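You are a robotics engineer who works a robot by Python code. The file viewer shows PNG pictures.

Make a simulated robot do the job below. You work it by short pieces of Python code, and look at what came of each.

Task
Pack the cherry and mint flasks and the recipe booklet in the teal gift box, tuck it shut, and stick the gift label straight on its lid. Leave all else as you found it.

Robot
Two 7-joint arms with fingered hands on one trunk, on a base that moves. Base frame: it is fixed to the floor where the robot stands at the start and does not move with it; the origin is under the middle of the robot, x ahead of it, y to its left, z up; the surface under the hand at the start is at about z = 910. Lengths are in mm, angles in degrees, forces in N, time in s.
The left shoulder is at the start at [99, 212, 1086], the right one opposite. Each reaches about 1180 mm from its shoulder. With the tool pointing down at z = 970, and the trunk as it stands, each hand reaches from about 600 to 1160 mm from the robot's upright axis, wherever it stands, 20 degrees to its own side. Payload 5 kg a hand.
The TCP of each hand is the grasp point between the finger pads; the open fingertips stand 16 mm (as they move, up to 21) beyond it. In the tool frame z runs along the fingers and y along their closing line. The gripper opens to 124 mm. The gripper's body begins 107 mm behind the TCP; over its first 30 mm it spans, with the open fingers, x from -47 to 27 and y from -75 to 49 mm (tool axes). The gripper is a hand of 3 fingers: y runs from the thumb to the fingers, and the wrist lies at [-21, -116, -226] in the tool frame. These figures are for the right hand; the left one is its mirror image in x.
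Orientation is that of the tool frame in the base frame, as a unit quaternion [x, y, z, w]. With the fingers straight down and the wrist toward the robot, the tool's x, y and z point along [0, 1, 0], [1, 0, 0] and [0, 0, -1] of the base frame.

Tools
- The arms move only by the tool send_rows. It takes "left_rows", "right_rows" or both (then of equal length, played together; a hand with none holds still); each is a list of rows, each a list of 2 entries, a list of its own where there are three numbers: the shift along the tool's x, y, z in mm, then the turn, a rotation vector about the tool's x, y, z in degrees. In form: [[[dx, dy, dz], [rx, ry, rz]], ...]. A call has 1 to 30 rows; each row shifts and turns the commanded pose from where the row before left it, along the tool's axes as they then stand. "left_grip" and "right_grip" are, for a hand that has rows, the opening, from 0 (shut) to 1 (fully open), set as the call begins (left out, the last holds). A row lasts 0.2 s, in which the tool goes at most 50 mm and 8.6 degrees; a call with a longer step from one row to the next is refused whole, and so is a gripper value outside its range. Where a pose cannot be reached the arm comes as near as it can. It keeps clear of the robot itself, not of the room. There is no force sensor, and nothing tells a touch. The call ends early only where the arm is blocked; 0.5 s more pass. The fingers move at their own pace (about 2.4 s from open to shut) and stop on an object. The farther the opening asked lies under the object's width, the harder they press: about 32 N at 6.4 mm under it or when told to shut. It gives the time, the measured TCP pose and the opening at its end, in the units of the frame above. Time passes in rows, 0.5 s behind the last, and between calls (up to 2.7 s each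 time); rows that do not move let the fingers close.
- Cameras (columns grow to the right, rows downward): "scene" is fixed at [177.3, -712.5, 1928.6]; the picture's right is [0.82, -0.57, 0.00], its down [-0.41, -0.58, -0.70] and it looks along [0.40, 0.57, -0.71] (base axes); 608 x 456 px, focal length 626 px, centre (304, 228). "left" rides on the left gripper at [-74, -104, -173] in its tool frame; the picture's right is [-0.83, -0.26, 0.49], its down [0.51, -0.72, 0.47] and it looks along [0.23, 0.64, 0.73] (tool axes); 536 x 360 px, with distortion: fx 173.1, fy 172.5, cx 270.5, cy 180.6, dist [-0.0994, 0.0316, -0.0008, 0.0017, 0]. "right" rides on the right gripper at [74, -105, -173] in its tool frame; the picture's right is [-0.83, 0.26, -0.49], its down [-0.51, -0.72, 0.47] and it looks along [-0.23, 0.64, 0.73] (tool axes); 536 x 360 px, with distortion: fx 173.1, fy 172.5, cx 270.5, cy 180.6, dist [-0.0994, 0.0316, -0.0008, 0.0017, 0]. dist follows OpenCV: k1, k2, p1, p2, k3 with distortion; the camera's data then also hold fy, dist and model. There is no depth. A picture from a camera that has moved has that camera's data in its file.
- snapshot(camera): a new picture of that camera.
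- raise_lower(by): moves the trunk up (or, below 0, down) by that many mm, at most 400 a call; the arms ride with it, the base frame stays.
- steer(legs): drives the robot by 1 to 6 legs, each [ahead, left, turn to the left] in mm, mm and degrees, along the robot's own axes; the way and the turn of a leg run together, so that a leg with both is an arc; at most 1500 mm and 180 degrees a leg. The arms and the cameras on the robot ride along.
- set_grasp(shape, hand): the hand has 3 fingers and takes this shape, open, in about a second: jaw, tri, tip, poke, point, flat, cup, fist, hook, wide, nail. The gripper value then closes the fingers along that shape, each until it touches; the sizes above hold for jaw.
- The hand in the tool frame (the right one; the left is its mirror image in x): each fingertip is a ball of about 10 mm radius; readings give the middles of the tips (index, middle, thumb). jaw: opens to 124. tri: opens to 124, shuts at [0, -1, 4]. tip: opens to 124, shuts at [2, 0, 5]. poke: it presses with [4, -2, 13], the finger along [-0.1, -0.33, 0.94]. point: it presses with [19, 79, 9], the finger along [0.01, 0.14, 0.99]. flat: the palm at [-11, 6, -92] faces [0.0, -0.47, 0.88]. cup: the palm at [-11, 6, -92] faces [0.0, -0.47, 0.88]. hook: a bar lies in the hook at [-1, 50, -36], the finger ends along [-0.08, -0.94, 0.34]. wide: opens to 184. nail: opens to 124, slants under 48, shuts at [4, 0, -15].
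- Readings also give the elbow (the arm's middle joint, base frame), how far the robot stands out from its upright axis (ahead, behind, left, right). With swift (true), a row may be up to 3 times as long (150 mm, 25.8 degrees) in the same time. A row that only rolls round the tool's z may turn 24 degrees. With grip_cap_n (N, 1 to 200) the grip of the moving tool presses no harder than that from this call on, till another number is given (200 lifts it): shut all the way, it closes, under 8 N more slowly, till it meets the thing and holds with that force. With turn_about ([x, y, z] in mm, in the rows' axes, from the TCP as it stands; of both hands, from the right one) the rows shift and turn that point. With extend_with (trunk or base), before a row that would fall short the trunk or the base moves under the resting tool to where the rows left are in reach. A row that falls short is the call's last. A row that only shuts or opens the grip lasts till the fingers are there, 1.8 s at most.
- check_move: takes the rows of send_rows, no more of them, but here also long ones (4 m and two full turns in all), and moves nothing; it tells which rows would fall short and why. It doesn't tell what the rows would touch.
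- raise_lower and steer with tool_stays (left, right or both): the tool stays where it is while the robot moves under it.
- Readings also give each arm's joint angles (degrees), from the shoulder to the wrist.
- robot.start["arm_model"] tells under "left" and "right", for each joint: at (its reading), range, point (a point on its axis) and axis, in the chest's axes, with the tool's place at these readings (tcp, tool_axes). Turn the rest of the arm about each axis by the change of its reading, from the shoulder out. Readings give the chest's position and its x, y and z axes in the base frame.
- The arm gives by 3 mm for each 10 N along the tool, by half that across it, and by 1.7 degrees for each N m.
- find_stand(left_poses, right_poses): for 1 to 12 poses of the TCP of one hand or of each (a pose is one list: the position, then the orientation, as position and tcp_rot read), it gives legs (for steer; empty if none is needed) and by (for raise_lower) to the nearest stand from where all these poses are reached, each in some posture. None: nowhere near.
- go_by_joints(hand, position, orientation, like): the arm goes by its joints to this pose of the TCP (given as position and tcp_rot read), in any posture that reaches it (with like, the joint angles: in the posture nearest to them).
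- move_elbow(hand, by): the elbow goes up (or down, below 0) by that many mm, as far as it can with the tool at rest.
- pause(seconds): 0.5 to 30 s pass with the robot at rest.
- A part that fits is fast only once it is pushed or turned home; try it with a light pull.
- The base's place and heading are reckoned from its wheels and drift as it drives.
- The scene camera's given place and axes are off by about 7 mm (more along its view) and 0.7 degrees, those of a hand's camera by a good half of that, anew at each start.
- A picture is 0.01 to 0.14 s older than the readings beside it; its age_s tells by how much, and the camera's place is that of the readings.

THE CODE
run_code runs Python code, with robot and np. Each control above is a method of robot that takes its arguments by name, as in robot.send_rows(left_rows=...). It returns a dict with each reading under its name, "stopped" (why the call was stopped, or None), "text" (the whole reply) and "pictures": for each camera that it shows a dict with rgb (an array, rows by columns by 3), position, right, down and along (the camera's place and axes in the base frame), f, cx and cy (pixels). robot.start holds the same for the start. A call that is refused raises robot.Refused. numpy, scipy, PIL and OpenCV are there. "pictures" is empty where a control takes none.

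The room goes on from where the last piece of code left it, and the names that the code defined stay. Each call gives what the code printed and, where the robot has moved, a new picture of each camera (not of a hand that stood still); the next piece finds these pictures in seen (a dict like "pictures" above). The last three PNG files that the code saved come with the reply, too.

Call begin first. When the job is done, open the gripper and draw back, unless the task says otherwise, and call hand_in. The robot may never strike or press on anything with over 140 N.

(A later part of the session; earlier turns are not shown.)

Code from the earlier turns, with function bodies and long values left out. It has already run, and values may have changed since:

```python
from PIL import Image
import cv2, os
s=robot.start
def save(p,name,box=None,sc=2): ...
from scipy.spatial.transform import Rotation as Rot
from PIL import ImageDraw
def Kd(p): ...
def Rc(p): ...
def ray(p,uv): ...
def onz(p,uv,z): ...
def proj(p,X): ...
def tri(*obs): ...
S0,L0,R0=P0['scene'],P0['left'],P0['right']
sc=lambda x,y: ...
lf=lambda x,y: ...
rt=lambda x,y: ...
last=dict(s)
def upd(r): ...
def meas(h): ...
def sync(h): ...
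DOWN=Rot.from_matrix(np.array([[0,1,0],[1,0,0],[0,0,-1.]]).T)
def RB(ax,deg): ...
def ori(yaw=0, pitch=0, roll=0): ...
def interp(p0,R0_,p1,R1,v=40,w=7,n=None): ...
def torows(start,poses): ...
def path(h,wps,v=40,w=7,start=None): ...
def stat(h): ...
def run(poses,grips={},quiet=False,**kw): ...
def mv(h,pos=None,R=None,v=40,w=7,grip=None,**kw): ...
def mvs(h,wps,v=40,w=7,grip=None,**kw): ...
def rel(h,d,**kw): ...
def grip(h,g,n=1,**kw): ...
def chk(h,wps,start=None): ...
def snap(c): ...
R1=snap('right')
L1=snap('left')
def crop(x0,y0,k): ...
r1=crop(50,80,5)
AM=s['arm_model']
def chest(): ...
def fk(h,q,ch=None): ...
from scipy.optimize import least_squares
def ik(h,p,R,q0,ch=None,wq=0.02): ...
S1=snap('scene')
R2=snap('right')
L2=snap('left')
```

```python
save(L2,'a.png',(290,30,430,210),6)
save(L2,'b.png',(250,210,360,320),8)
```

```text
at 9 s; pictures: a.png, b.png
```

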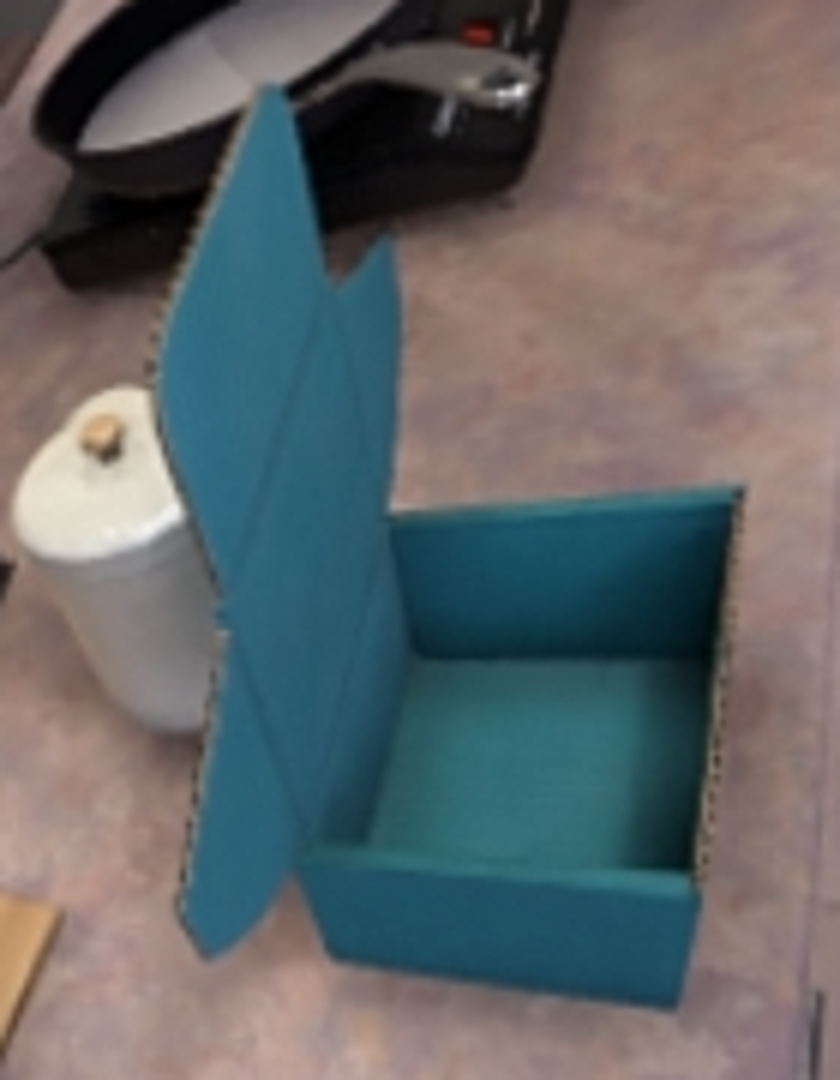

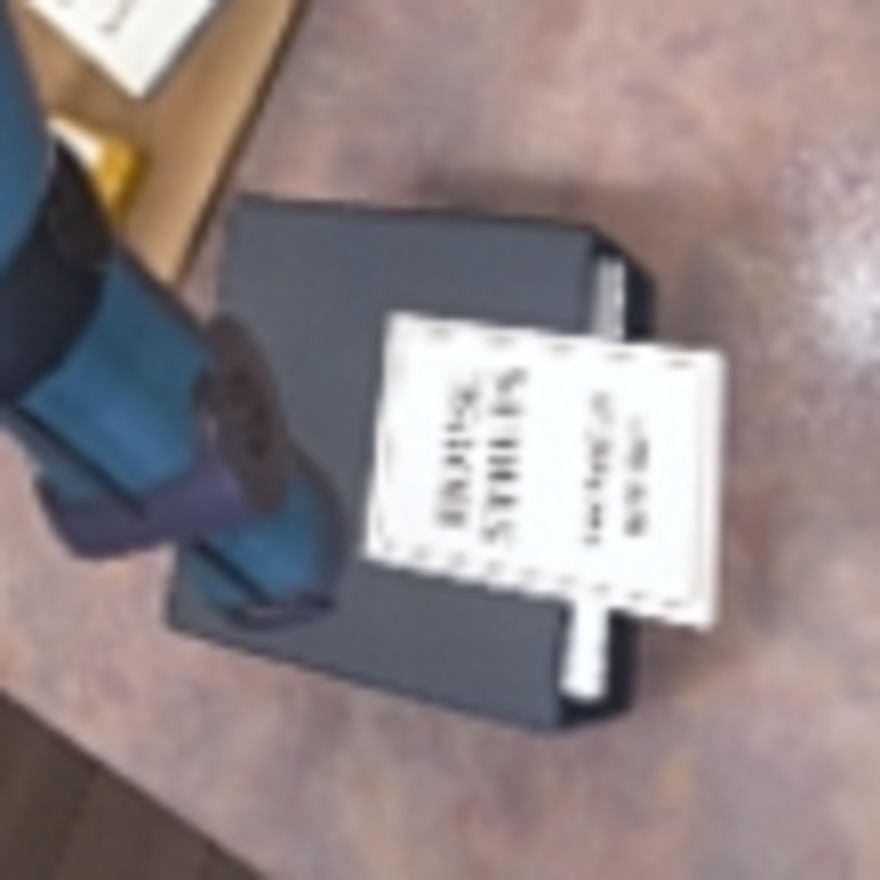

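```python
for nm,p in [('scene',S0),('scene',S1),('left',L0),('left',L1),('left',L2),('right',R0),('right',R1),('right',R2)]: p['cam']=nm
_snap=snap
def snap(c):
    p=_snap(c);p['cam']=c;p['pose']={h:meas(h) for h in('left','right')};return p
CAL={c:np.zeros(6) for c in('scene','left','right')}
def cor(p,cal=None):
    d=(cal or CAL)[p['cam']];q=dict(p);R=Rc(p)
    u,_,vt=np.linalg.svd(R);R=u@vt
    q['position']=np.array(p['position'])+R@d[:3];R=R@Rot.from_rotvec(np.radians(d[3:])).as_matrix()
    q['right'],q['down'],q['along']=R.T;return q
s0=crop(200,130,3);l0=crop(300,50,4);r0=crop(0,0,3);s1=crop(260,180,4);l1=crop(270,60,4);l2=crop(290,30,6);l2b=crop(250,210,8)
OBS={
'FLt':[(S1,s1(144,541)),(R1,r1(108,675)),(L2,l2(700,897))],
'FRt':[(S1,s1(366,838)),(R0,r0(400,835)),(R1,r1(528,905)),(L2,l2(746,484))],
'FLb':[(S1,s1(146,652)),(L2,l2(678,1009))],
'RLb_in':[(S1,s1(371,551)),(R0,r0(318,522)),(R1,r1(408,549))],
'RRt':[(S1,s1(612,698)),(R0,r0(557,606)),(R1,r1(693,657)),(L2,l2(388,513))],
'RLt':[(S1,s1(376,425)),(R0,r0(270,426)),(R1,r1(380,459)),(L2,l2(301,868))],
'lidL':[(S1,s1(407,268)),(R0,r0(186,230)),(R1,r1(364,323)),(L2,l2(226,628))],
'lidR':[(S1,s1(631,510)),(R0,r0(574,482)),(R1,r1(709,535)),(L2,l2(338,290))],
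'flapR1':[(S1,s1(754,700)),(R0,r0(717,610)),(R1,r1(857,666)),(L2,l2(388,232))],
'flapR2':[(S1,s1(741,745)),(R0,r0(695,636)),(R1,r1(840,688))],
'flapL1':[(S1,s1(299,204)),(R1,r1(188,252)),(L2,l2(178,912))],
'flapL2':[(S1,s1(295,256)),(R1,r1(208,303)),(L2,l2(208,960))],
'knob':[(S1,s1(831,484)),(R0,r0(680,417)),(R1,r1(830,436)),(L2,l2(100,432))],
'lab_FL':[(S1,s1(156,123)),(L0,l0(382,708)),(L2,l2b(362,556))],
'lab_FR':[(S1,s1(236,180)),(L0,l0(488,631)),(L2,l2b(390,312))],
'lab_NR':[(S1,s1(120,264)),(L0,l0(711,793)),(L2,l2b(727,350)),(R1,r1(104,214))],
'lab_NL':[(S1,s1(42,203)),(L0,l0(568,881)),(L2,l2b(716,631))],
'blkFL':[(S1,s1(191,56)),(L0,l0(250,660)),(L2,l2b(166,622)),(L1,l1(178,1112))],
'blkFR':[(S1,s1(343,158)),(L0,l0(430,520)),(L2,l2b(238,195)),(L1,l1(438,937)),(R1,r1(255,185))],
'blkNR':[(S1,s1(201,260)),(L0,l0(668,683)),(L2,l2b(595,228)),(R1,r1(98,313))],
'brdNL':[(S1,s1(354,139)),(L0,l0(270,548)),(L1,l1(252,860)),(R1,r1(268,168))],
'brdFL':[(S0,s0(728,150)),(L0,l0(118,302)),(L1,l1(116,447)),(R1,r1(578,42))],
'brdNR':[(L0,l0(692,380)),(L1,l1(833,703)),(R1,r1(636,342)),(L2,l2(62,906))],
'bkFL':[(S1,s1(647,169)),(L0,l0(328,333)),(L1,l1(355,548)),(R1,r1(560,174))],
'bkFR':[(S1,s1(690,251)),(L0,l0(435,307)),(L1,l1(490,525)),(R1,r1(610,232))],
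'bkNR':[(S1,s1(567,275)),(L0,l0(491,420)),(L1,l1(550,719)),(R1,r1(513,268))],
'bkNL':[(L0,l0(368,444)),(L1,l1(390,727)),(L2,l2b(138,97))],
'red':[(S1,s1(649,63)),(L0,l0(205,335)),(L1,l1(205,521)),(R1,r1(532,88))],
'blue':[(S1,s1(746,141)),(L0,l0(298,268)),(L1,l1(326,450)),(R1,r1(630,146))],
'yel':[(S1,s1(476,133)),(L0,l0(293,440)),(L1,l1(296,720)),(R1,r1(392,154))],
'grn':[(L0,l0(378,189)),(L1,l1(430,334)),(R1,r1(750,186))],
'grncap':[(S1,s1(826,254)),(L0,l0(428,229)),(L1,l1(491,399)),(R1,r1(711,228))],
'redcap':[(S1,s1(720,39)),(L0,l0(173,298)),(L1,l1(176,458)),(R1,r1(585,72))],
}
def bundle(OBS,show=True):
    names=list(OBS);X0=np.array([tri(*[(cor(p),uv) for p,uv in OBS[n]])[0] for n in names])
    cams=['scene','left','right'];sig={'scene':np.array([7,7,10,.7,.7,.7]),'left':np.array([3,3,4,.4,.4,.4]),'right':np.array([3,3,4,.4,.4,.4])}
    def f(x):
        cal={c:x[6*i:6*i+6] for i,c in enumerate(cams)};X=x[18:].reshape(-1,3);out=[];cache={}
        for n,Y in zip(names,X):
            for p,uv in OBS[n]:
                if id(p) not in cache: cache[id(p)]=cor(p,cal)
                out.append((proj(cache[id(p)],Y)[0]-uv)/0.6)
        return np.concatenate(out+[cal[c]/sig[c] for c in cams])
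    r=least_squares(f,np.r_[np.concatenate([CAL[c] for c in cams]),X0.ravel()],loss='soft_l1',max_nfev=25)
    for i,c in enumerate(cams): CAL[c]=r.x[6*i:6*i+6];print(c,np.round(CAL[c],2).tolist())
    PT=dict(zip(names,r.x[18:].reshape(-1,3)))
    if show:
        for n in names: print(n,PT[n],[round(float(np.linalg.norm(proj(cor(p),PT[n])[0]-uv)),1) for p,uv in OBS[n]])
    return PT
PT=bundle(OBS)
```

```text
scene [4.56, 0.04, 5.05, 0.24, -0.06, -0.09]
left [1.84, -0.52, -3.57, -0.28, 0.66, -0.05]
right [-1.42, -5.35, 2.27, -0.6, 0.09, -0.24]
FLt [ 566.  -138.4 1006. ] [0.3, 0.4, 0.5]
FRt [ 554.6 -319.3 1003.8] [2.4, 1.8, 2.0, 0.9]
FLb [ 565.8 -138.5  917.4] [0.2, 0.2]
RLb_in [ 689.1 -153.7  919.6] [0.7, 0.5, 0.7]
RRt [ 682.8 -322.8 1005.4] [0.6, 0.6, 0.6, 0.7]
RLt [ 694.6 -143.5 1003.6] [0.6, 0.2, 0.3, 1.1]
lidL [ 693.4 -156.3 1124.4] [0.5, 0.2, 0.2, 0.1]
lidR [ 684.4 -312.3 1124.1] [0.4, 0.7, 1.6, 0.3]
flapR1 [ 681.4 -392.5 1093. ] [0.3, 0.5, 0.5, 0.2]
flapR2 [ 680.1 -393.1 1062.2] [0.1, 0.3, 0.5]
flapL1 [ 698.2  -75.6 1094.4] [0.3, 0.1, 0.2]
flapL2 [ 697.1  -75.2 1062.4] [1.1, 0.4, 0.4]
knob [ 797.  -324.6 1073.2] [0.3, 0.0, 0.2, 0.3]
lab_FL [735.6  97.3 991.2] [0.2, 0.3, 0.3]
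lab_FR [746.2  38.2 989.7] [0.2, 0.2, 0.5]
lab_NR [663.3  22.9 987.9] [0.7, 0.2, 0.8, 40.6]
lab_NL [652.2  82.8 989.6] [0.2, 0.5, 0.7]
blkFL [784.7 133.4 987.2] [0.3, 0.2, 0.2, 0.2]
blkFR [805.9  20.1 986.4] [0.9, 0.2, 0.5, 1.8, 0.5]
blkNR [700.    1.8 986.5] [1.1, 0.1, 0.0, 0.8]
brdNL [859.7  77.5 925.3] [0.2, 0.5, 0.5, 0.8]
brdFL [1122.    43.3  925. ] [0.2, 0.2, 0.0, 1.0]
brdNR [ 830.1 -155.9  924.8] [0.1, 0.3, 15.8, 0.7]
bkFL [972.7 -43.9 936.1] [0.1, 0.5, 0.3, 0.3]
bkFR [ 949.2 -103.2  935.7] [0.4, 0.3, 0.2, 0.7]
bkNR [862.7 -68.7 937.6] [10.0, 1.6, 1.0, 6.1]
bkNL [886.6  -8.9 934.4] [0.3, 0.0, 0.3]
red [1027.6   17.2  941.7] [0.4, 0.4, 0.1, 0.4]
blue [1030.1  -62.2  941.4] [0.3, 1.5, 0.3, 0.0]
yel [905.9  27.4 944.9] [0.2, 1.1, 0.2, 0.8]
grn [1060.4 -148.2  943.6] [0.2, 0.2, 0.2]
grncap [1009.  -147.8  934.9] [0.3, 0.0, 0.4, 0.2]
redcap [1081.5   12.4  935.9] [0.3, 0.1, 0.2, 0.4]
at 9 s; pictures: none, as the robot has not moved
```

```python
OBS['lab_NR']=OBS['lab_NR'][:3]
OBS['brdNR']=[OBS['brdNR'][i] for i in(0,1,3)]
OBS['bkNR']=OBS['bkNR'][1:3]
OBS['FRt']=OBS['FRt'][1:]
PT=bundle(OBS,False)
for k in('FLt','FRt','FLb','RLb_in','RRt','RLt','bkFL','bkFR','bkNR','bkNL','brdNL','brdFL','brdNR','red','grn'):print(k,PT[k])
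def pose(p,R): return [float(x) for x in p]+[float(x) for x in R.as_quat()]
for ps in ([pose([1030,17,932],ori(-95))],[pose([1050,-148,932],ori(-90))],[pose([918,-56,930],ori(-112))],[pose([620,-230,930],ori(-93))]):
    print(robot.find_stand(left_poses=ps)['text'])
print(robot.find_stand(left_poses=[pose([1030,17,932],ori(-95)),pose([1050,-148,932],ori(-90)),pose([918,-56,930],ori(-112)),pose([620,-230,930],ori(-93)),pose([620,-230,1100],ori(-93))])['text'])
```

```text
scene [6.11, -0.06, 4.26, 0.25, -0.13, -0.06]
left [1.62, -0.08, -3.82, -0.27, 0.64, -0.04]
right [-1.01, -4.87, 2.65, -0.48, 0.1, -0.25]
FLt [ 566.4 -138.4 1005.4]
FRt [ 555.3 -321.6 1000.4]
FLb [ 565.9 -138.2  917.1]
RLb_in [ 690.  -153.5  918.7]
RRt [ 683.4 -323.  1005.1]
RLt [ 695.3 -143.4 1003. ]
bkFL [972.7 -43.6 936.2]
bkFR [ 949.2 -103.   935.5]
bkNR [861.4 -68.4 932.4]
bkNL [886.2  -8.4 935. ]
brdNL [859.7  77.8 925.3]
brdFL [1121.9   43.7  925.2]
brdNR [ 829.6 -155.7  923.9]
red [1027.6   17.6  941.8]
grn [1060.3 -147.9  943.7]
legs: [[225.0, -75.0, 0.0]]
by: 0.0
legs: [[300.0, 0.0, 0.0]]
by: 0.0
legs: [[150.0, -75.0, 0.0]]
by: 0.0
legs: []
by: 0.0
legs: [[300.0, 0.0, 0.0]]
by: 0.0
at 9 s; pictures: scene
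```

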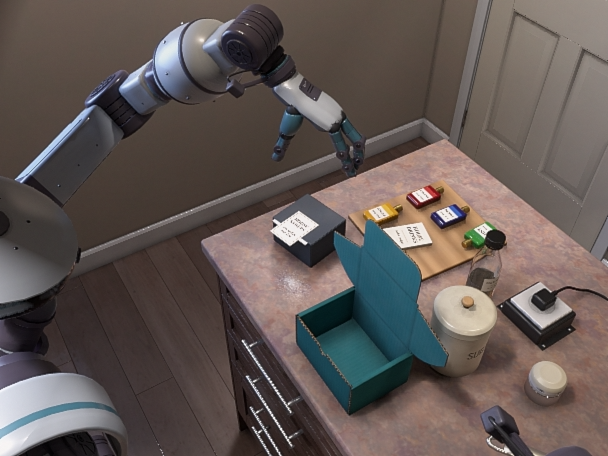

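```python
c,C=chest()
q0=last['left_joint angles']
T={'red':([1030,17,935],ori(-95)),'grn':([1050,-148,935],ori(-90)),'grn10':([1050,-148,935],RB('y',-10)*ori(-90)),'bk':([918,-56,930],ori(-112)),'box':([620,-230,930],ori(-93)),'boxup':([610,-230,1080],ori(-93))}
for dx,dy in[(0,0),(100,0),(150,0),(100,-150),(150,-150),(150,-250),(200,-150)]:
    print(dx,dy)
    for k,(p,R) in T.items():
        q,e,a=ik('left',np.array(p),R,q0,(c+[dx,dy,0],C));print('  ',k,q,round(e,1),round(a,1))
save(S1,'a.png',(0,160,330,456),3)
```

```text
0 0
   red [128.7  -1.2 -56.1   9.   93.4 -89.3 -83.4] 24.9 4.4
   grn [128.4 -10.5 -57.1   9.   92.7 -76.9 -72.4] 45.5 8.0
   grn10 [128.5 -11.1 -57.    9.   90.4 -72.7 -77. ] 24.3 4.2
   bk [121.8   3.1 -56.7  34.9  96.9 -98.7 -77.8] 0.0 0.0
   box [114.5  13.4 -67.4 101.   87.6 -74.8  -9. ] 0.0 0.0
   boxup [124.6  10.  -60.1  96.5  95.7 -82.8  -5.8] 0.0 0.0
100 0
   red [118.9  14.3 -56.7  48.7  96.4 -91.2 -61.3] 0.0 0.0
   grn [123.7  -3.5 -58.5  29.9  92.6 -83.7 -58.9] 0.0 0.0
   grn10 [120.5   3.9 -61.7  48.   89.3 -75.5 -53.7] 0.0 0.0
   bk [114.1  15.6 -57.   68.4 100.5 -94.8 -59.1] 0.0 0.0
   box [114.7  14.4 -69.2 114.5  84.  -73.9   4.3] 0.0 0.0
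   boxup [125.6  10.9 -60.5 109.6  95.  -81.1   7.2] 0.0 0.0
150 0
   red [115.5  20.4 -56.7  64.   97.6 -89.7 -53. ] 0.0 0.0
   grn [119.3   4.9 -60.4  51.6  92.8 -82.2 -46.6] 0.0 0.0
   grn10 [118.3   9.6 -63.1  63.   88.4 -74.7 -44.5] 0.0 0.0
   bk [111.9  19.5 -57.1  79.6 101.5 -92.9 -52.5] 0.0 0.0
   box [115.   13.9 -70.  120.5  81.9 -74.   11.2] 0.0 0.0
   boxup [126.6  10.4 -60.6 115.3  94.6 -80.3  13.8] 0.0 0.0
100 -150
   red [118.   24.2 -54.5  49.1  98.3 -96.9 -68.8] 0.0 0.0
   grn [120.   11.9 -57.3  44.4  94.9 -88.3 -59. ] 0.0 0.0
   grn10 [117.6  17.6 -58.8  57.9  92.  -80.  -57.2] 0.0 0.0
   bk [ 111.8   27.7  -53.5   72.7  103.6 -100.4  -65. ] 0.0 0.0
   box [110.7  32.4 -62.8 125.5  91.7 -75.8  -3. ] 0.0 0.0
   boxup [121.6  27.6 -53.7 120.3 103.4 -84.4   2.1] 0.0 0.0
150 -150
   red [114.   30.6 -53.5  64.4 100.4 -95.4 -61. ] 0.0 0.0
   grn [116.5  18.5 -57.6  60.9  95.8 -86.8 -50. ] 0.0 0.0
   grn10 [115.3  22.9 -59.2  71.1  92.  -79.  -49.6] 0.0 0.0
   bk [109.1  32.  -52.7  83.6 105.4 -98.5 -59.1] 0.0 0.0
   box [111.1  32.8 -63.3 132.1  90.2 -75.1   3.6] 0.0 0.0
   boxup [122.7  27.9 -53.3 126.4 103.9 -83.1   8.5] 0.0 0.0
150 -250
   red [114.1  35.8 -52.   60.4 101.5 -99.7 -68.4] 0.0 0.0
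   grn [115.3  25.7 -55.4  62.4  97.8 -90.4 -54.7] 0.0 0.0
   grn10 [113.6  30.3 -56.2  72.4  94.7 -82.3 -55.2] 0.0 0.0
   bk [ 107.8   39.2  -50.1   82.7  107.6 -102.7  -65.5] 0.0 0.0
   box [107.6  46.9 -57.7 136.3  98.3 -75.   -6.1] 0.0 0.0
   boxup [118.9  40.3 -46.8 130.3 111.7 -85.3   1.2] 0.0 0.0
200 -150
   red [110.9  35.9 -52.6  76.4 102.2 -93.8 -54.9] 0.0 0.0
   grn [114.   23.5 -57.8  73.6  96.4 -85.4 -42.9] 0.0 0.0
   grn10 [113.6  27.4 -59.5  82.1  91.8 -78.  -43.1] 0.0 0.0
   bk [106.9  35.9 -52.   93.3 107.  -96.5 -54. ] 0.0 0.0
   box [111.7  32.3 -63.8 138.3  88.5 -74.9  10.7] 0.0 0.0
   boxup [124.3  27.4 -52.8 132.  104.5 -81.8  15.3] 0.0 0.0
at 9 s; pictures: a.png
```

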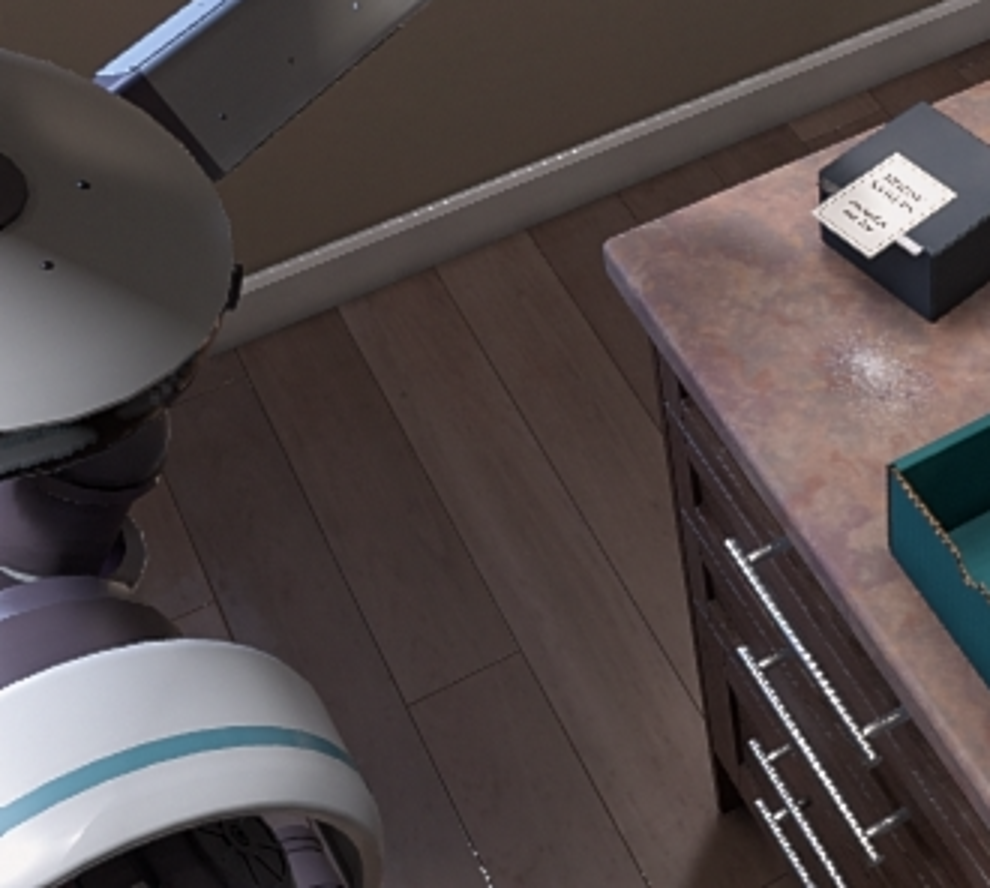

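```python
def after(r):
    upd(r)
    if r['stopped']: print('STOPPED',r['stopped'])
    for h in('left','right'): sync(h)
    return r
r=after(robot.steer(legs=[[130,-80,0]]));print(r['text'])
chk('left',[([1020,30,1080],ori(-95))])
mv('left',[1020,30,1080],ori(-95))
L3=snap('left')
def overlay(p,pts,name,box=None,k=3,lines=()):
    q=cor(p);im=Image.fromarray(p['rgb'].astype(np.uint8));box=box or(0,0,im.width,im.height)
    im=im.crop(box);im=im.resize((int(im.width*k),int(im.height*k)),Image.BICUBIC);d=ImageDraw.Draw(im)
    T=lambda X:[((u-box[0]+.5)*k-.5,(v-box[1]+.5)*k-.5) for u,v in proj(q,X)]
    for n,X in pts.items():
        if (np.array(X)-q['position'])@q['along']<10: continue
        u,v=T(X)[0];d.ellipse([u-2,v-2,u+2,v+2],fill=(255,0,255));d.text((u+4,v+2),n,fill=(255,255,0))
    for ln in lines:
        ln=np.array(ln,float);X=np.concatenate([np.linspace(a,b,8) for a,b in zip(ln[:-1],ln[1:])]);d.line(T(X),fill=(255,255,0),width=1)
    im.save(name)
overlay(L3,PT,'a.png',(180,60,536,360),3)
```

```text
time: 10.6
left_position: [847.3, -55.7, 1183.1]
left_tcp_rot: [0.939, 0.343, 0.002, 0.0]
left_grip_width: 123.6
left_shape: jaw
left_fingertips: [[-8.6, 72.0, 3.7], [16.3, 71.4, 5.0], [-0.2, -72.0, 1.1]]
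left_joint angles: [132.4, 33.3, -56.8, 98.7, 90.1, -89.8, 16.9]
left_elbow: [635.7, 373.1, 1149.0]
right_position: [648.6, -797.7, 1288.4]
right_tcp_rot: [0.819, 0.574, 0.003, -0.001]
right_grip_width: 123.8
right_shape: jaw
right_fingertips: [[9.2, 72.0, 3.8], [-16.3, 71.3, 4.9], [-0.4, -72.1, 2.1]]
right_joint angles: [62.7, 106.3, 12.5, 86.7, -85.8, 94.1, -164.1]
right_elbow: [195.7, -746.2, 1225.9]
trunk travel left (down, up): [-272.0, 291.0]
robot x, y, heading: [131.0, -76.7, 0.0]
stands out: [802.0, 298.0, 544.0, 787.0]
chest position: [212.0, -80.0, 1095.1]
chest axes: [[0.8063, 0.0011, -0.5915], [-0.0017, 1.0, -0.0005], [0.5915, 0.0014, 0.8063]]
every row is in reach
left fingertips at the last pose, as now bent (base frame): [[1006.0, -42.0, 1074.0], [1031.0, -45.0, 1073.0], [1027.0, 100.0, 1076.0]]
left t 12.5 pos [1022.4   27.4 1077.9] err [ 2.4 -2.6 -2.1] rot err [-0.4  0.5 -0. ] w 123.6 J [ 126.4   21.8  -54.3   53.1  102.3 -101.1  -57. ] elb [ 680.6  283.6 1107.6]
at 12 s; pictures: scene, right, left, a.png
```

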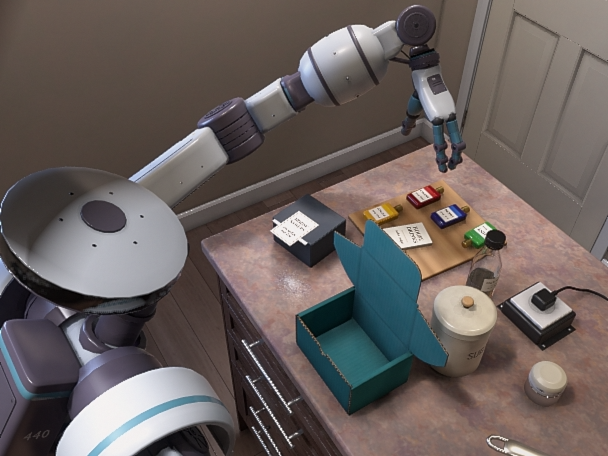

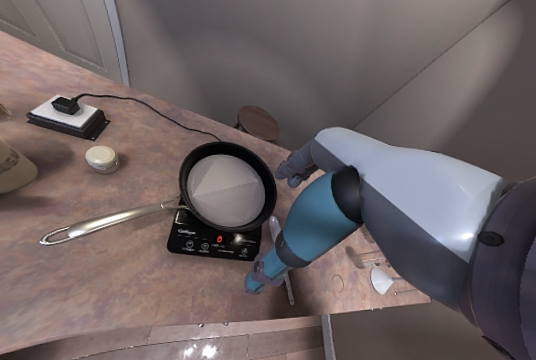

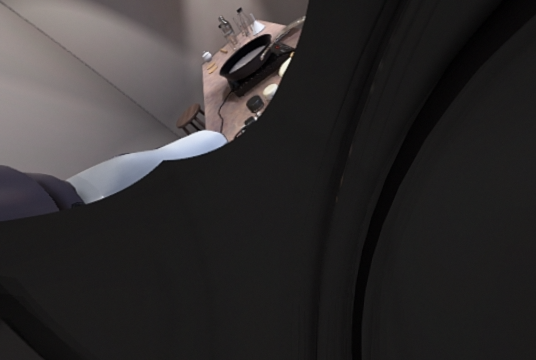

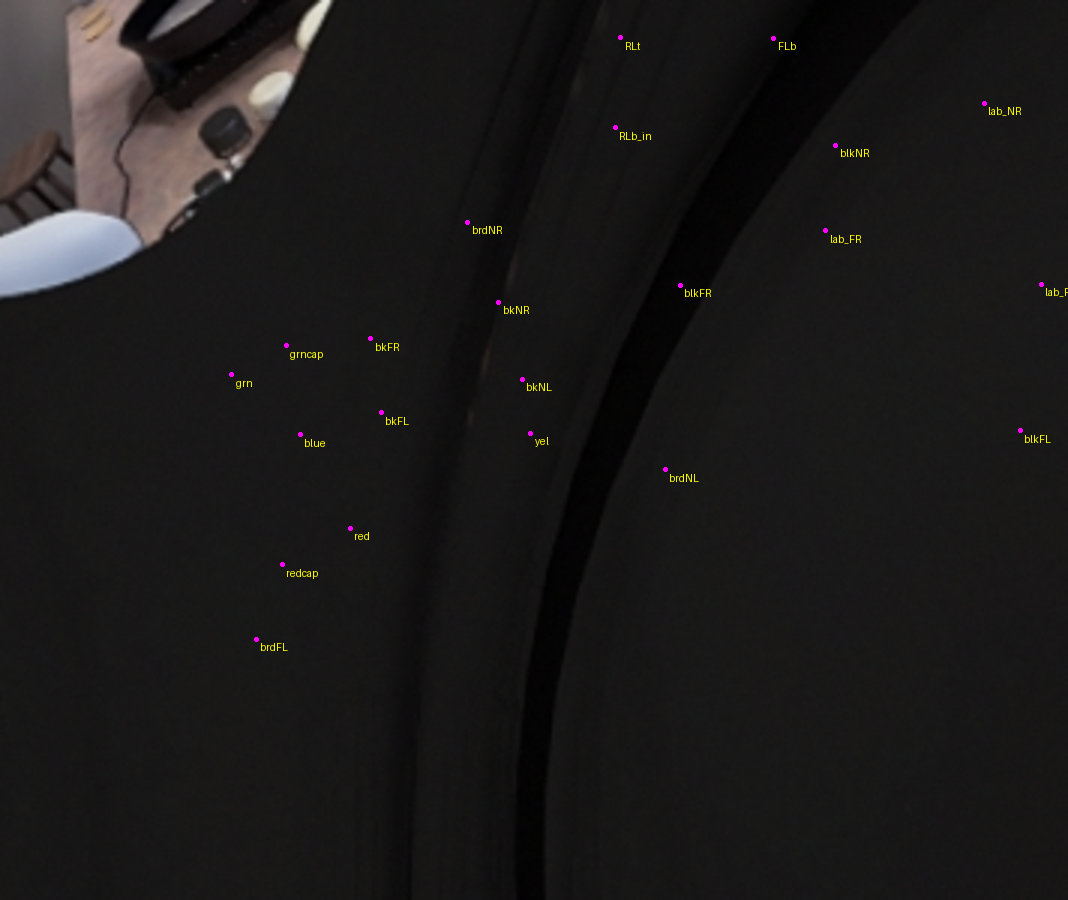

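```python
CAMT={'left':np.array([-74,-104,-173.]),'right':np.array([74,-105,-173.])}
def camclear(h,q,ch=None):
    p,R,pts,axs=fk(h,q,ch);cp=p+R.apply(CAMT[h]);w=pts[5];a=(pts[4]-w);a/=np.linalg.norm(a)
    t=(cp-w)@a;return round(float(t)),round(float(np.linalg.norm(cp-w-t*a)))
for q in([119.8,38.9,-35.3,99.1,58.5,-115.1,37.0],[132.4,33.3,-56.8,98.7,90.1,-89.8,16.9],last['left_joint angles']): print(camclear('left',q))
def postures(h,p,R,ch=None,n=25,seed=0):
    rng=np.random.default_rng(seed);lo,hi=np.array(AM[h]['range']).T;out=[]
    for i in range(n):
        q,e,a=ik(h,np.array(p,float),R,rng.uniform(lo,hi),ch,wq=0.003)
        if e<1 and a<.3: out.append(q)
    out.sort(key=lambda q:(np.sign(q[5]),fk(h,q,ch)[2][3][2]))
    for q in out: print(q,'elb',fk(h,q,ch)[2][3],'cam',camclear(h,q,ch))
    return out
postures('left',[1030,17,935],ori(-95));print()
postures('left',[1030,17,935],ori(85));print()
```

```text
(-15, 108)
(-7, 109)
(100, 45)
[ 104.1    6.4  -12.7   58.9   58.8 -115.   -64.6] elb [682.4 179.2 936.2] cam (107, 21)
[ 104.1    6.4  -12.7   58.9   58.8 -115.   -64.6] elb [682.4 179.2 936.2] cam (107, 21)
[ 105.7   11.4  -22.8   58.9   69.5 -109.9  -61.9] elb [681.3 214.9 949. ] cam (106, 29)
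[ 108.5   16.4  -34.    58.9   80.3 -104.   -60.2] elb [679.4 249.6 970.1] cam (103, 38)
[ 148.7  -23.   128.6   58.9  -91.8  -97.2 -121.6] elb [ 654.3  -27.6 1235.1] cam (75, 80)
[ 154.9  -16.6  147.    58.9 -107.6  -88.  -120. ] elb [ 650.3   15.8 1279.5] cam (70, 84)
[ 104.1    6.4  -12.6   58.8 -121.2  115.   115.4] elb [682.4 179.1 936.3] cam (107, 21)
[132.4  27.9 -91.9  58.9 -52.2  77.8 113.3] elb [ 665.   325.8 1129.6] cam (84, 70)
[133.6  27.9 -94.3  58.9 -50.2  77.  112.6] elb [ 664.3  325.5 1136.9] cam (83, 71)
[148.7 -23.  128.6  58.9  88.2  97.2  58.4] elb [ 654.3  -27.6 1235. ] cam (75, 80)
[148.7 -23.  128.6  58.9  88.2  97.2  58.4] elb [ 654.3  -27.6 1235. ] cam (75, 80)
[ 153.    18.4 -140.9   58.9   -5.8   66.6   92.3] elb [ 652.2  263.1 1266.4] cam (69, 85)
[ 154.9   16.  -147.    58.9    1.    66.5   88.8] elb [ 650.9  246.5 1280. ] cam (67, 86)

[ 136.1   15.2  -97.4   66.9   73.1 -115.   129.9] elb [ 693.   224.3 1159.4] cam (-59, 93)
[ 148.3   11.  -120.6   66.9   93.4 -101.5  131.6] elb [ 675.6  194.7 1245.3] cam (-75, 80)
[ 136.1   15.2  -97.4   66.9 -106.9  115.   -50.1] elb [ 693.   224.2 1159.3] cam (-58, 93)
[ 136.1   15.2  -97.4   66.9 -106.9  115.   -50.1] elb [ 693.   224.2 1159.3] cam (-58, 93)
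[ 137.9   14.9 -100.7   66.9 -103.9  113.2  -49.5] elb [ 691.2  222.3 1172. ] cam (-61, 91)
at 12 s; pictures: none, as the robot has not moved
```

```python
mv('left',[1020,20,1080],ori(-30))
r=after(robot.move_elbow(hand='left',by=100));stat('left')
mv('left',[1030,-20,1060],ori(0))
L4=snap('left')
chk('left',[([1030,17,1030],ori(85))])
mv('left',[1030,17,1030],ori(85))
L5=snap('left')
overlay(L4,PT,'a.png',(180,100,536,360),3)
overlay(L5,PT,'b.png',(180,100,536,360),3)
```

```text
left t 15.0 pos [1021.9   17.7 1078.6] err [ 1.9 -2.3 -1.4] rot err [-0.2  0.  -0.2] w 123.6 J [126.8  33.  -62.5  82.6  75.4 -82.1  16.8] elb [ 645.8  367.4 1100.5]
left t 16.4 pos [1021.6   18.2 1076.6] err [0. 0. 0.] rot err [0. 0. 0.] w 123.6 J [142.9  36.3 -88.3  82.5  90.7 -67.6  18.4] elb [ 618.   388.6 1199.3]
left t 18.0 pos [1029.6  -20.2 1062.2] err [-0.4 -0.2  2.2] rot err [ 0.2 -0.3  0.2] w 123.6 J [146.6  29.8 -95.1  85.   76.  -75.6  57.5] elb [ 635.2  339.  1225.1]
every row is in reach
left fingertips at the last pose, as now bent (base frame): [[1044.0, 87.0, 1028.0], [1019.0, 90.0, 1027.0], [1023.0, -55.0, 1029.0]]
left t 21.2 pos [1028.9   16.6 1032.2] err [-1.1 -0.4  2.2] rot err [0.  0.1 0.2] w 123.6 J [ 149.1   12.1 -109.6   62.9   87.3 -111.8  126.2] elb [ 670.6  200.  1257.1]
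at 21 s; pictures: scene, left, a.png, b.png
```

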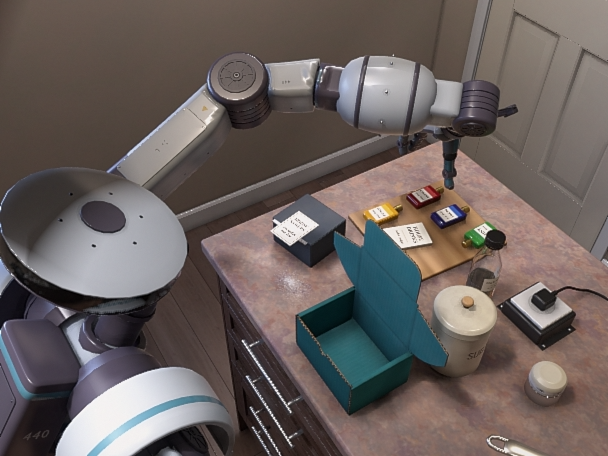

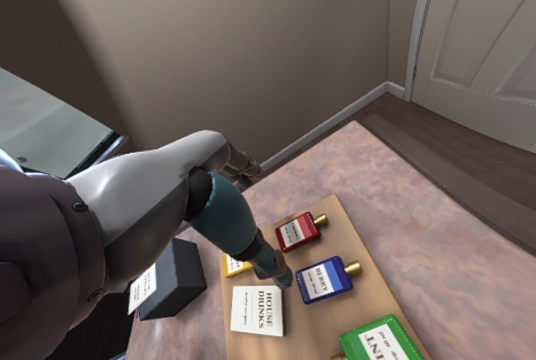

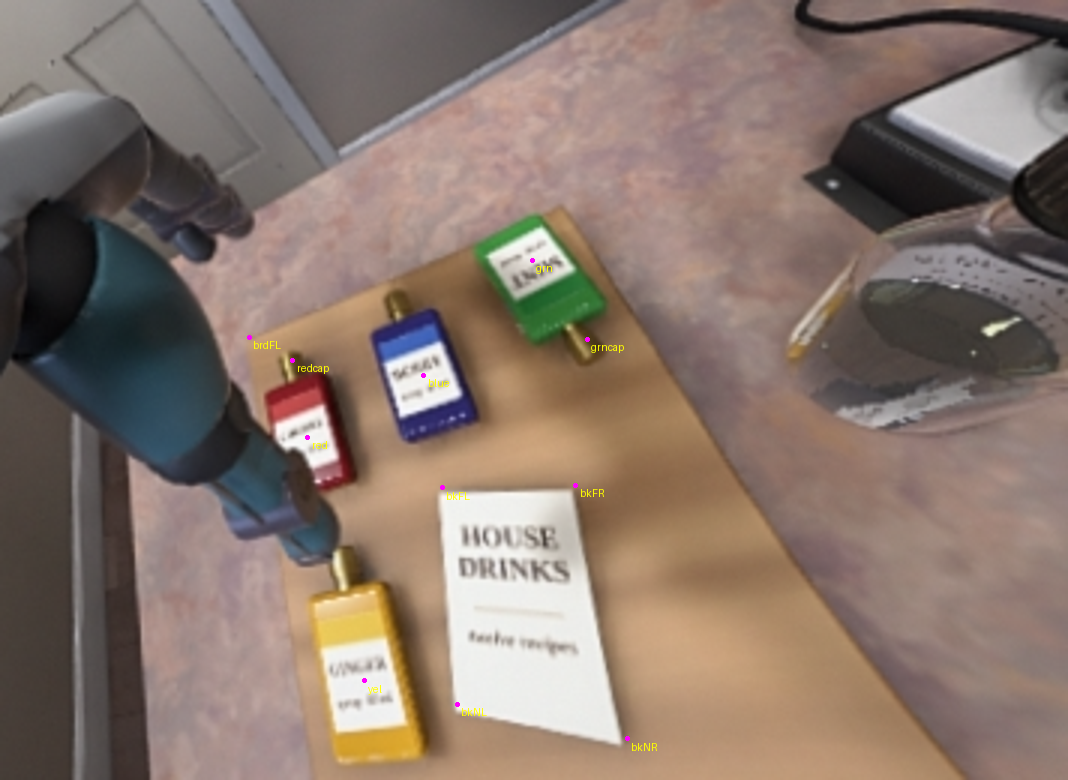

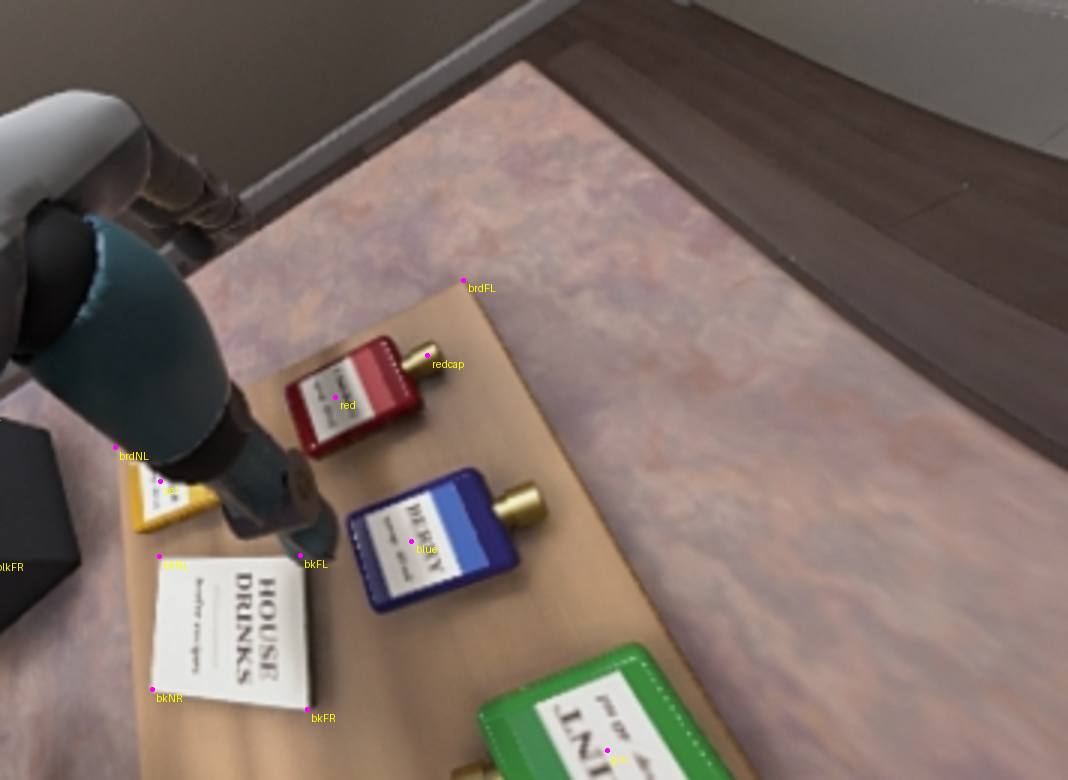

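```python
l4=crop(180,100,3)
for k,a,b in[('bkFL',(440,492),(303,558)),('bkFR',(573,490),(309,708)),('bkNR',(623,745),(152,690)),('bkNL',(454,710),(160,558)),('red',None,(336,401)),('blue',(422,379),(413,544)),('grn',(529,263),None),('yel',(361,686),None),('brdFL',(247,342),(464,281)),('redcap',(290,365),(423,360)),('grncap',(582,345),None)]:
    if a: OBS[k].append((L4,l4(*a)))
    if b: OBS[k].append((L5,l4(*b)))
OBS['tabFL']=[(S0,s0(735,28)),(L5,l4(525,60)),(L0,(288,129)),(R0,r0(457,83))]
PT=bundle(OBS,False)
for k in('FLt','FRt','FLb','RLb_in','RRt','RLt','bkFL','bkFR','bkNR','bkNL','brdNL','brdFL','brdNR','red','grn','blue','yel','redcap','grncap','tabFL'):print(k,PT[k],[round(float(np.linalg.norm(proj(cor(p),PT[k])[0]-uv)),1) for p,uv in OBS[k]])
def ortho(p,z,xr,yr,name=None,k=4,grid=20):
    # top view: up=+x, left=+y
    xs=np.arange(xr[1],xr[0],-1/k);ys=np.arange(yr[1],yr[0],-1/k)
    X,Y=np.meshgrid(xs,ys,indexing='ij');uv=proj(cor(p),np.stack([X.ravel(),Y.ravel(),np.full(X.size,z)],1)).reshape(*X.shape,2).astype(np.float32)
    im=Image.fromarray(cv2.remap(p['rgb'].astype(np.uint8),uv[...,0],uv[...,1],cv2.INTER_CUBIC));d=ImageDraw.Draw(im)
    for x in range(int(np.ceil(xr[0]/grid))*grid,int(xr[1]),grid):
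        v=(xr[1]-x)*k;d.text((0,v-5),str(x),fill=(255,255,0))
        for y in range(int(np.ceil(yr[0]/grid))*grid,int(yr[1]),grid):
            u=(yr[1]-y)*k;d.line([u-3,v,u+3,v],fill=(0,255,255));d.line([u,v-3,u,v+3],fill=(0,255,255))
    for y in range(int(np.ceil(yr[0]/grid))*grid,int(yr[1]),grid): d.text(((yr[1]-y)*k-8,0),str(y),fill=(255,255,0))
    if name: im.save(name)
    return im
ortho(L5,942,(850,1120),(-190,70),'a.png');ortho(L4,942,(850,1120),(-190,70),'b.png')
```

```text
scene [7.07, 1.0, 10.58, 0.32, -0.13, -0.11]
left [2.57, -3.32, -3.22, -0.54, 0.48, 0.13]
right [-2.0, -5.89, 3.67, -0.46, 0.12, -0.27]
FLt [ 567.4 -138.7 1006.9] [0.2, 0.2, 0.2]
FRt [ 556.5 -320.7 1000.8] [0.2, 1.8, 0.4]
FLb [ 567.2 -138.2  918.6] [0.3, 0.3]
RLb_in [ 690.5 -153.6  920.4] [0.5, 0.7, 0.6]
RRt [ 684.1 -322.  1005.9] [0.5, 0.6, 0.4, 0.5]
RLt [ 695.7 -143.6 1004.2] [0.4, 0.1, 0.4, 1.3]
bkFL [973.5 -42.9 935.9] [0.2, 0.3, 0.1, 0.4, 0.7, 0.4]
bkFR [ 949.9 -101.8  935.1] [0.3, 0.4, 0.6, 0.9, 0.4, 0.5]
bkNR [861.9 -67.2 934.2] [0.3, 0.7, 0.4, 0.2]
bkNL [886.6  -7.6 936.7] [0.6, 0.7, 0.6, 0.7, 0.4]
brdNL [860.8  78.1 925.1] [0.3, 0.4, 0.5, 0.8]
brdFL [1122.2   45.   925. ] [0.4, 0.2, 0.4, 0.7, 0.9, 0.2]
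brdNR [ 831.1 -156.6  921.6] [0.5, 0.2, 0.6]
red [1027.7   17.6  942.4] [0.3, 0.7, 0.3, 0.4, 0.2]
grn [1061.2 -146.6  943.5] [0.5, 0.2, 0.5, 0.3]
blue [1030.7  -61.3  941.5] [0.4, 1.2, 0.1, 0.3, 0.4, 0.3]
yel [905.8  28.1 947.3] [0.8, 1.0, 0.4, 0.7, 0.6]
redcap [1079.8   13.2  938.1] [0.5, 0.5, 0.2, 0.6, 0.7, 0.4]
grncap [1009.5 -145.8  934.5] [0.2, 0.1, 1.0, 0.4, 0.9]
tabFL [1257.3  172.6  908.1] [0.5, 0.2, 1.5, 0.2]
at 21 s; pictures: a.png, b.png
```

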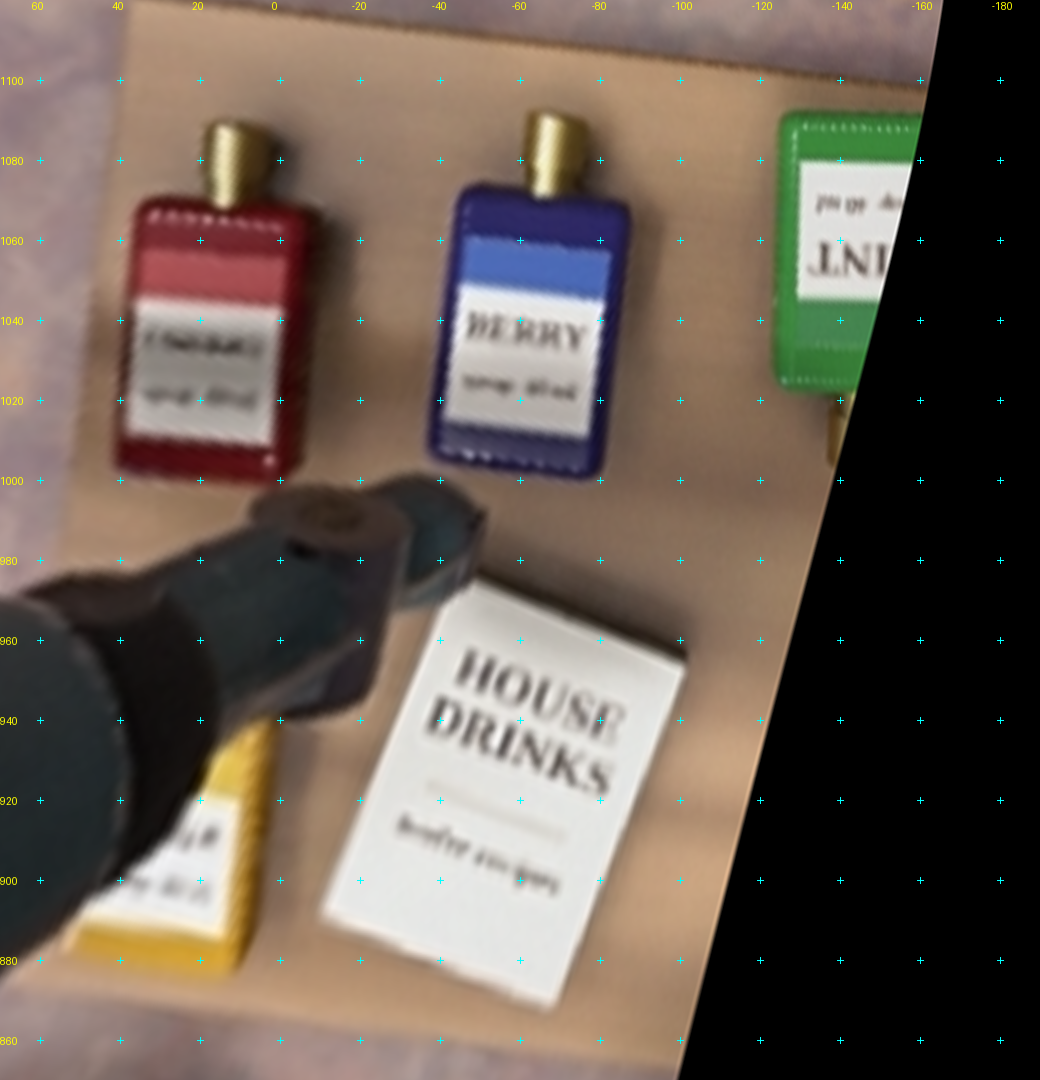

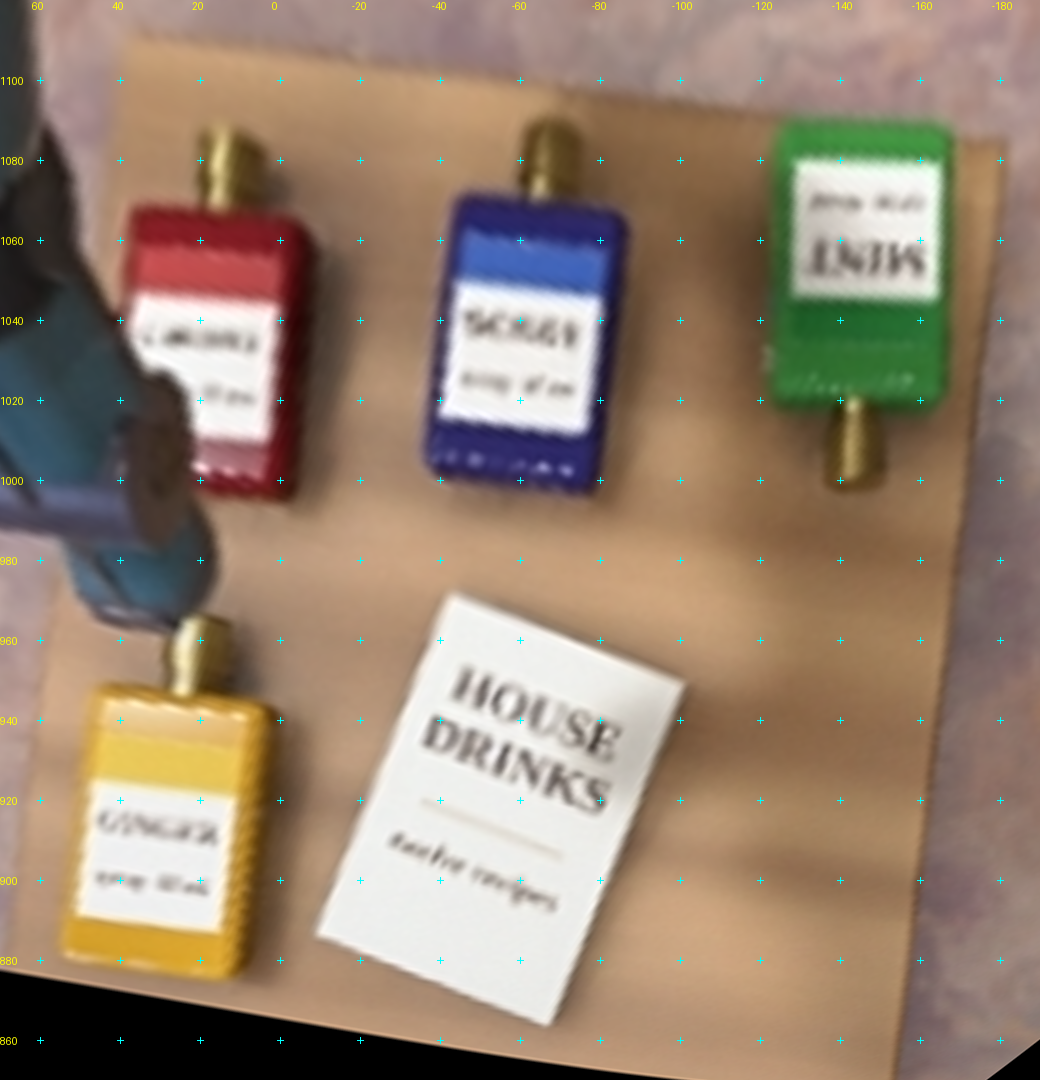

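```python
def tips(h):
    p,R=meas(h);return p+R.apply(np.array(last[h+'_fingertips']))
grip('left',62/124,n=4)
mv('left',[1036,17,975],ori(85),v=25)
print(last['left_fingertips']);print(tips('left'))
L6=snap('left');S2=snap('scene')
overlay(L6,{str(i):t for i,t in enumerate(tips('left'))}|{'red':PT['red']},'a.png',(180,120,380,320),5)
overlay(S2,{str(i):t for i,t in enumerate(tips('left'))},'b.png',(370,130,500,260),7)
```

```text
left t 23.8 pos [1029.2   16.1 1031.9] err [-0.8 -0.9  1.9] rot err [0.  0.1 0.1] w 62.2 J [ 149.1   12.1 -109.6   62.9   87.3 -111.8  126.1] elb [ 667.8  202.6 1253. ]
left t 24.9 pos [1036.    16.4  977.5] err [ 0.  -0.6  2.5] rot err [0.  0.1 0.1] w 62.5 J [ 146.8   12.4 -111.2   64.2   86.8 -108.8  128.3] elb [ 677.2  204.5 1228.2]
[[-7.9, 40.5, 5.1], [15.6, 41.0, 5.2], [0.3, -42.6, 3.8]]
[[1047.3   56.1  972.4]
 [1024.    58.6  972.3]
 [1032.   -26.   973.7]]
at 25 s; pictures: scene, left, a.png, b.png
```

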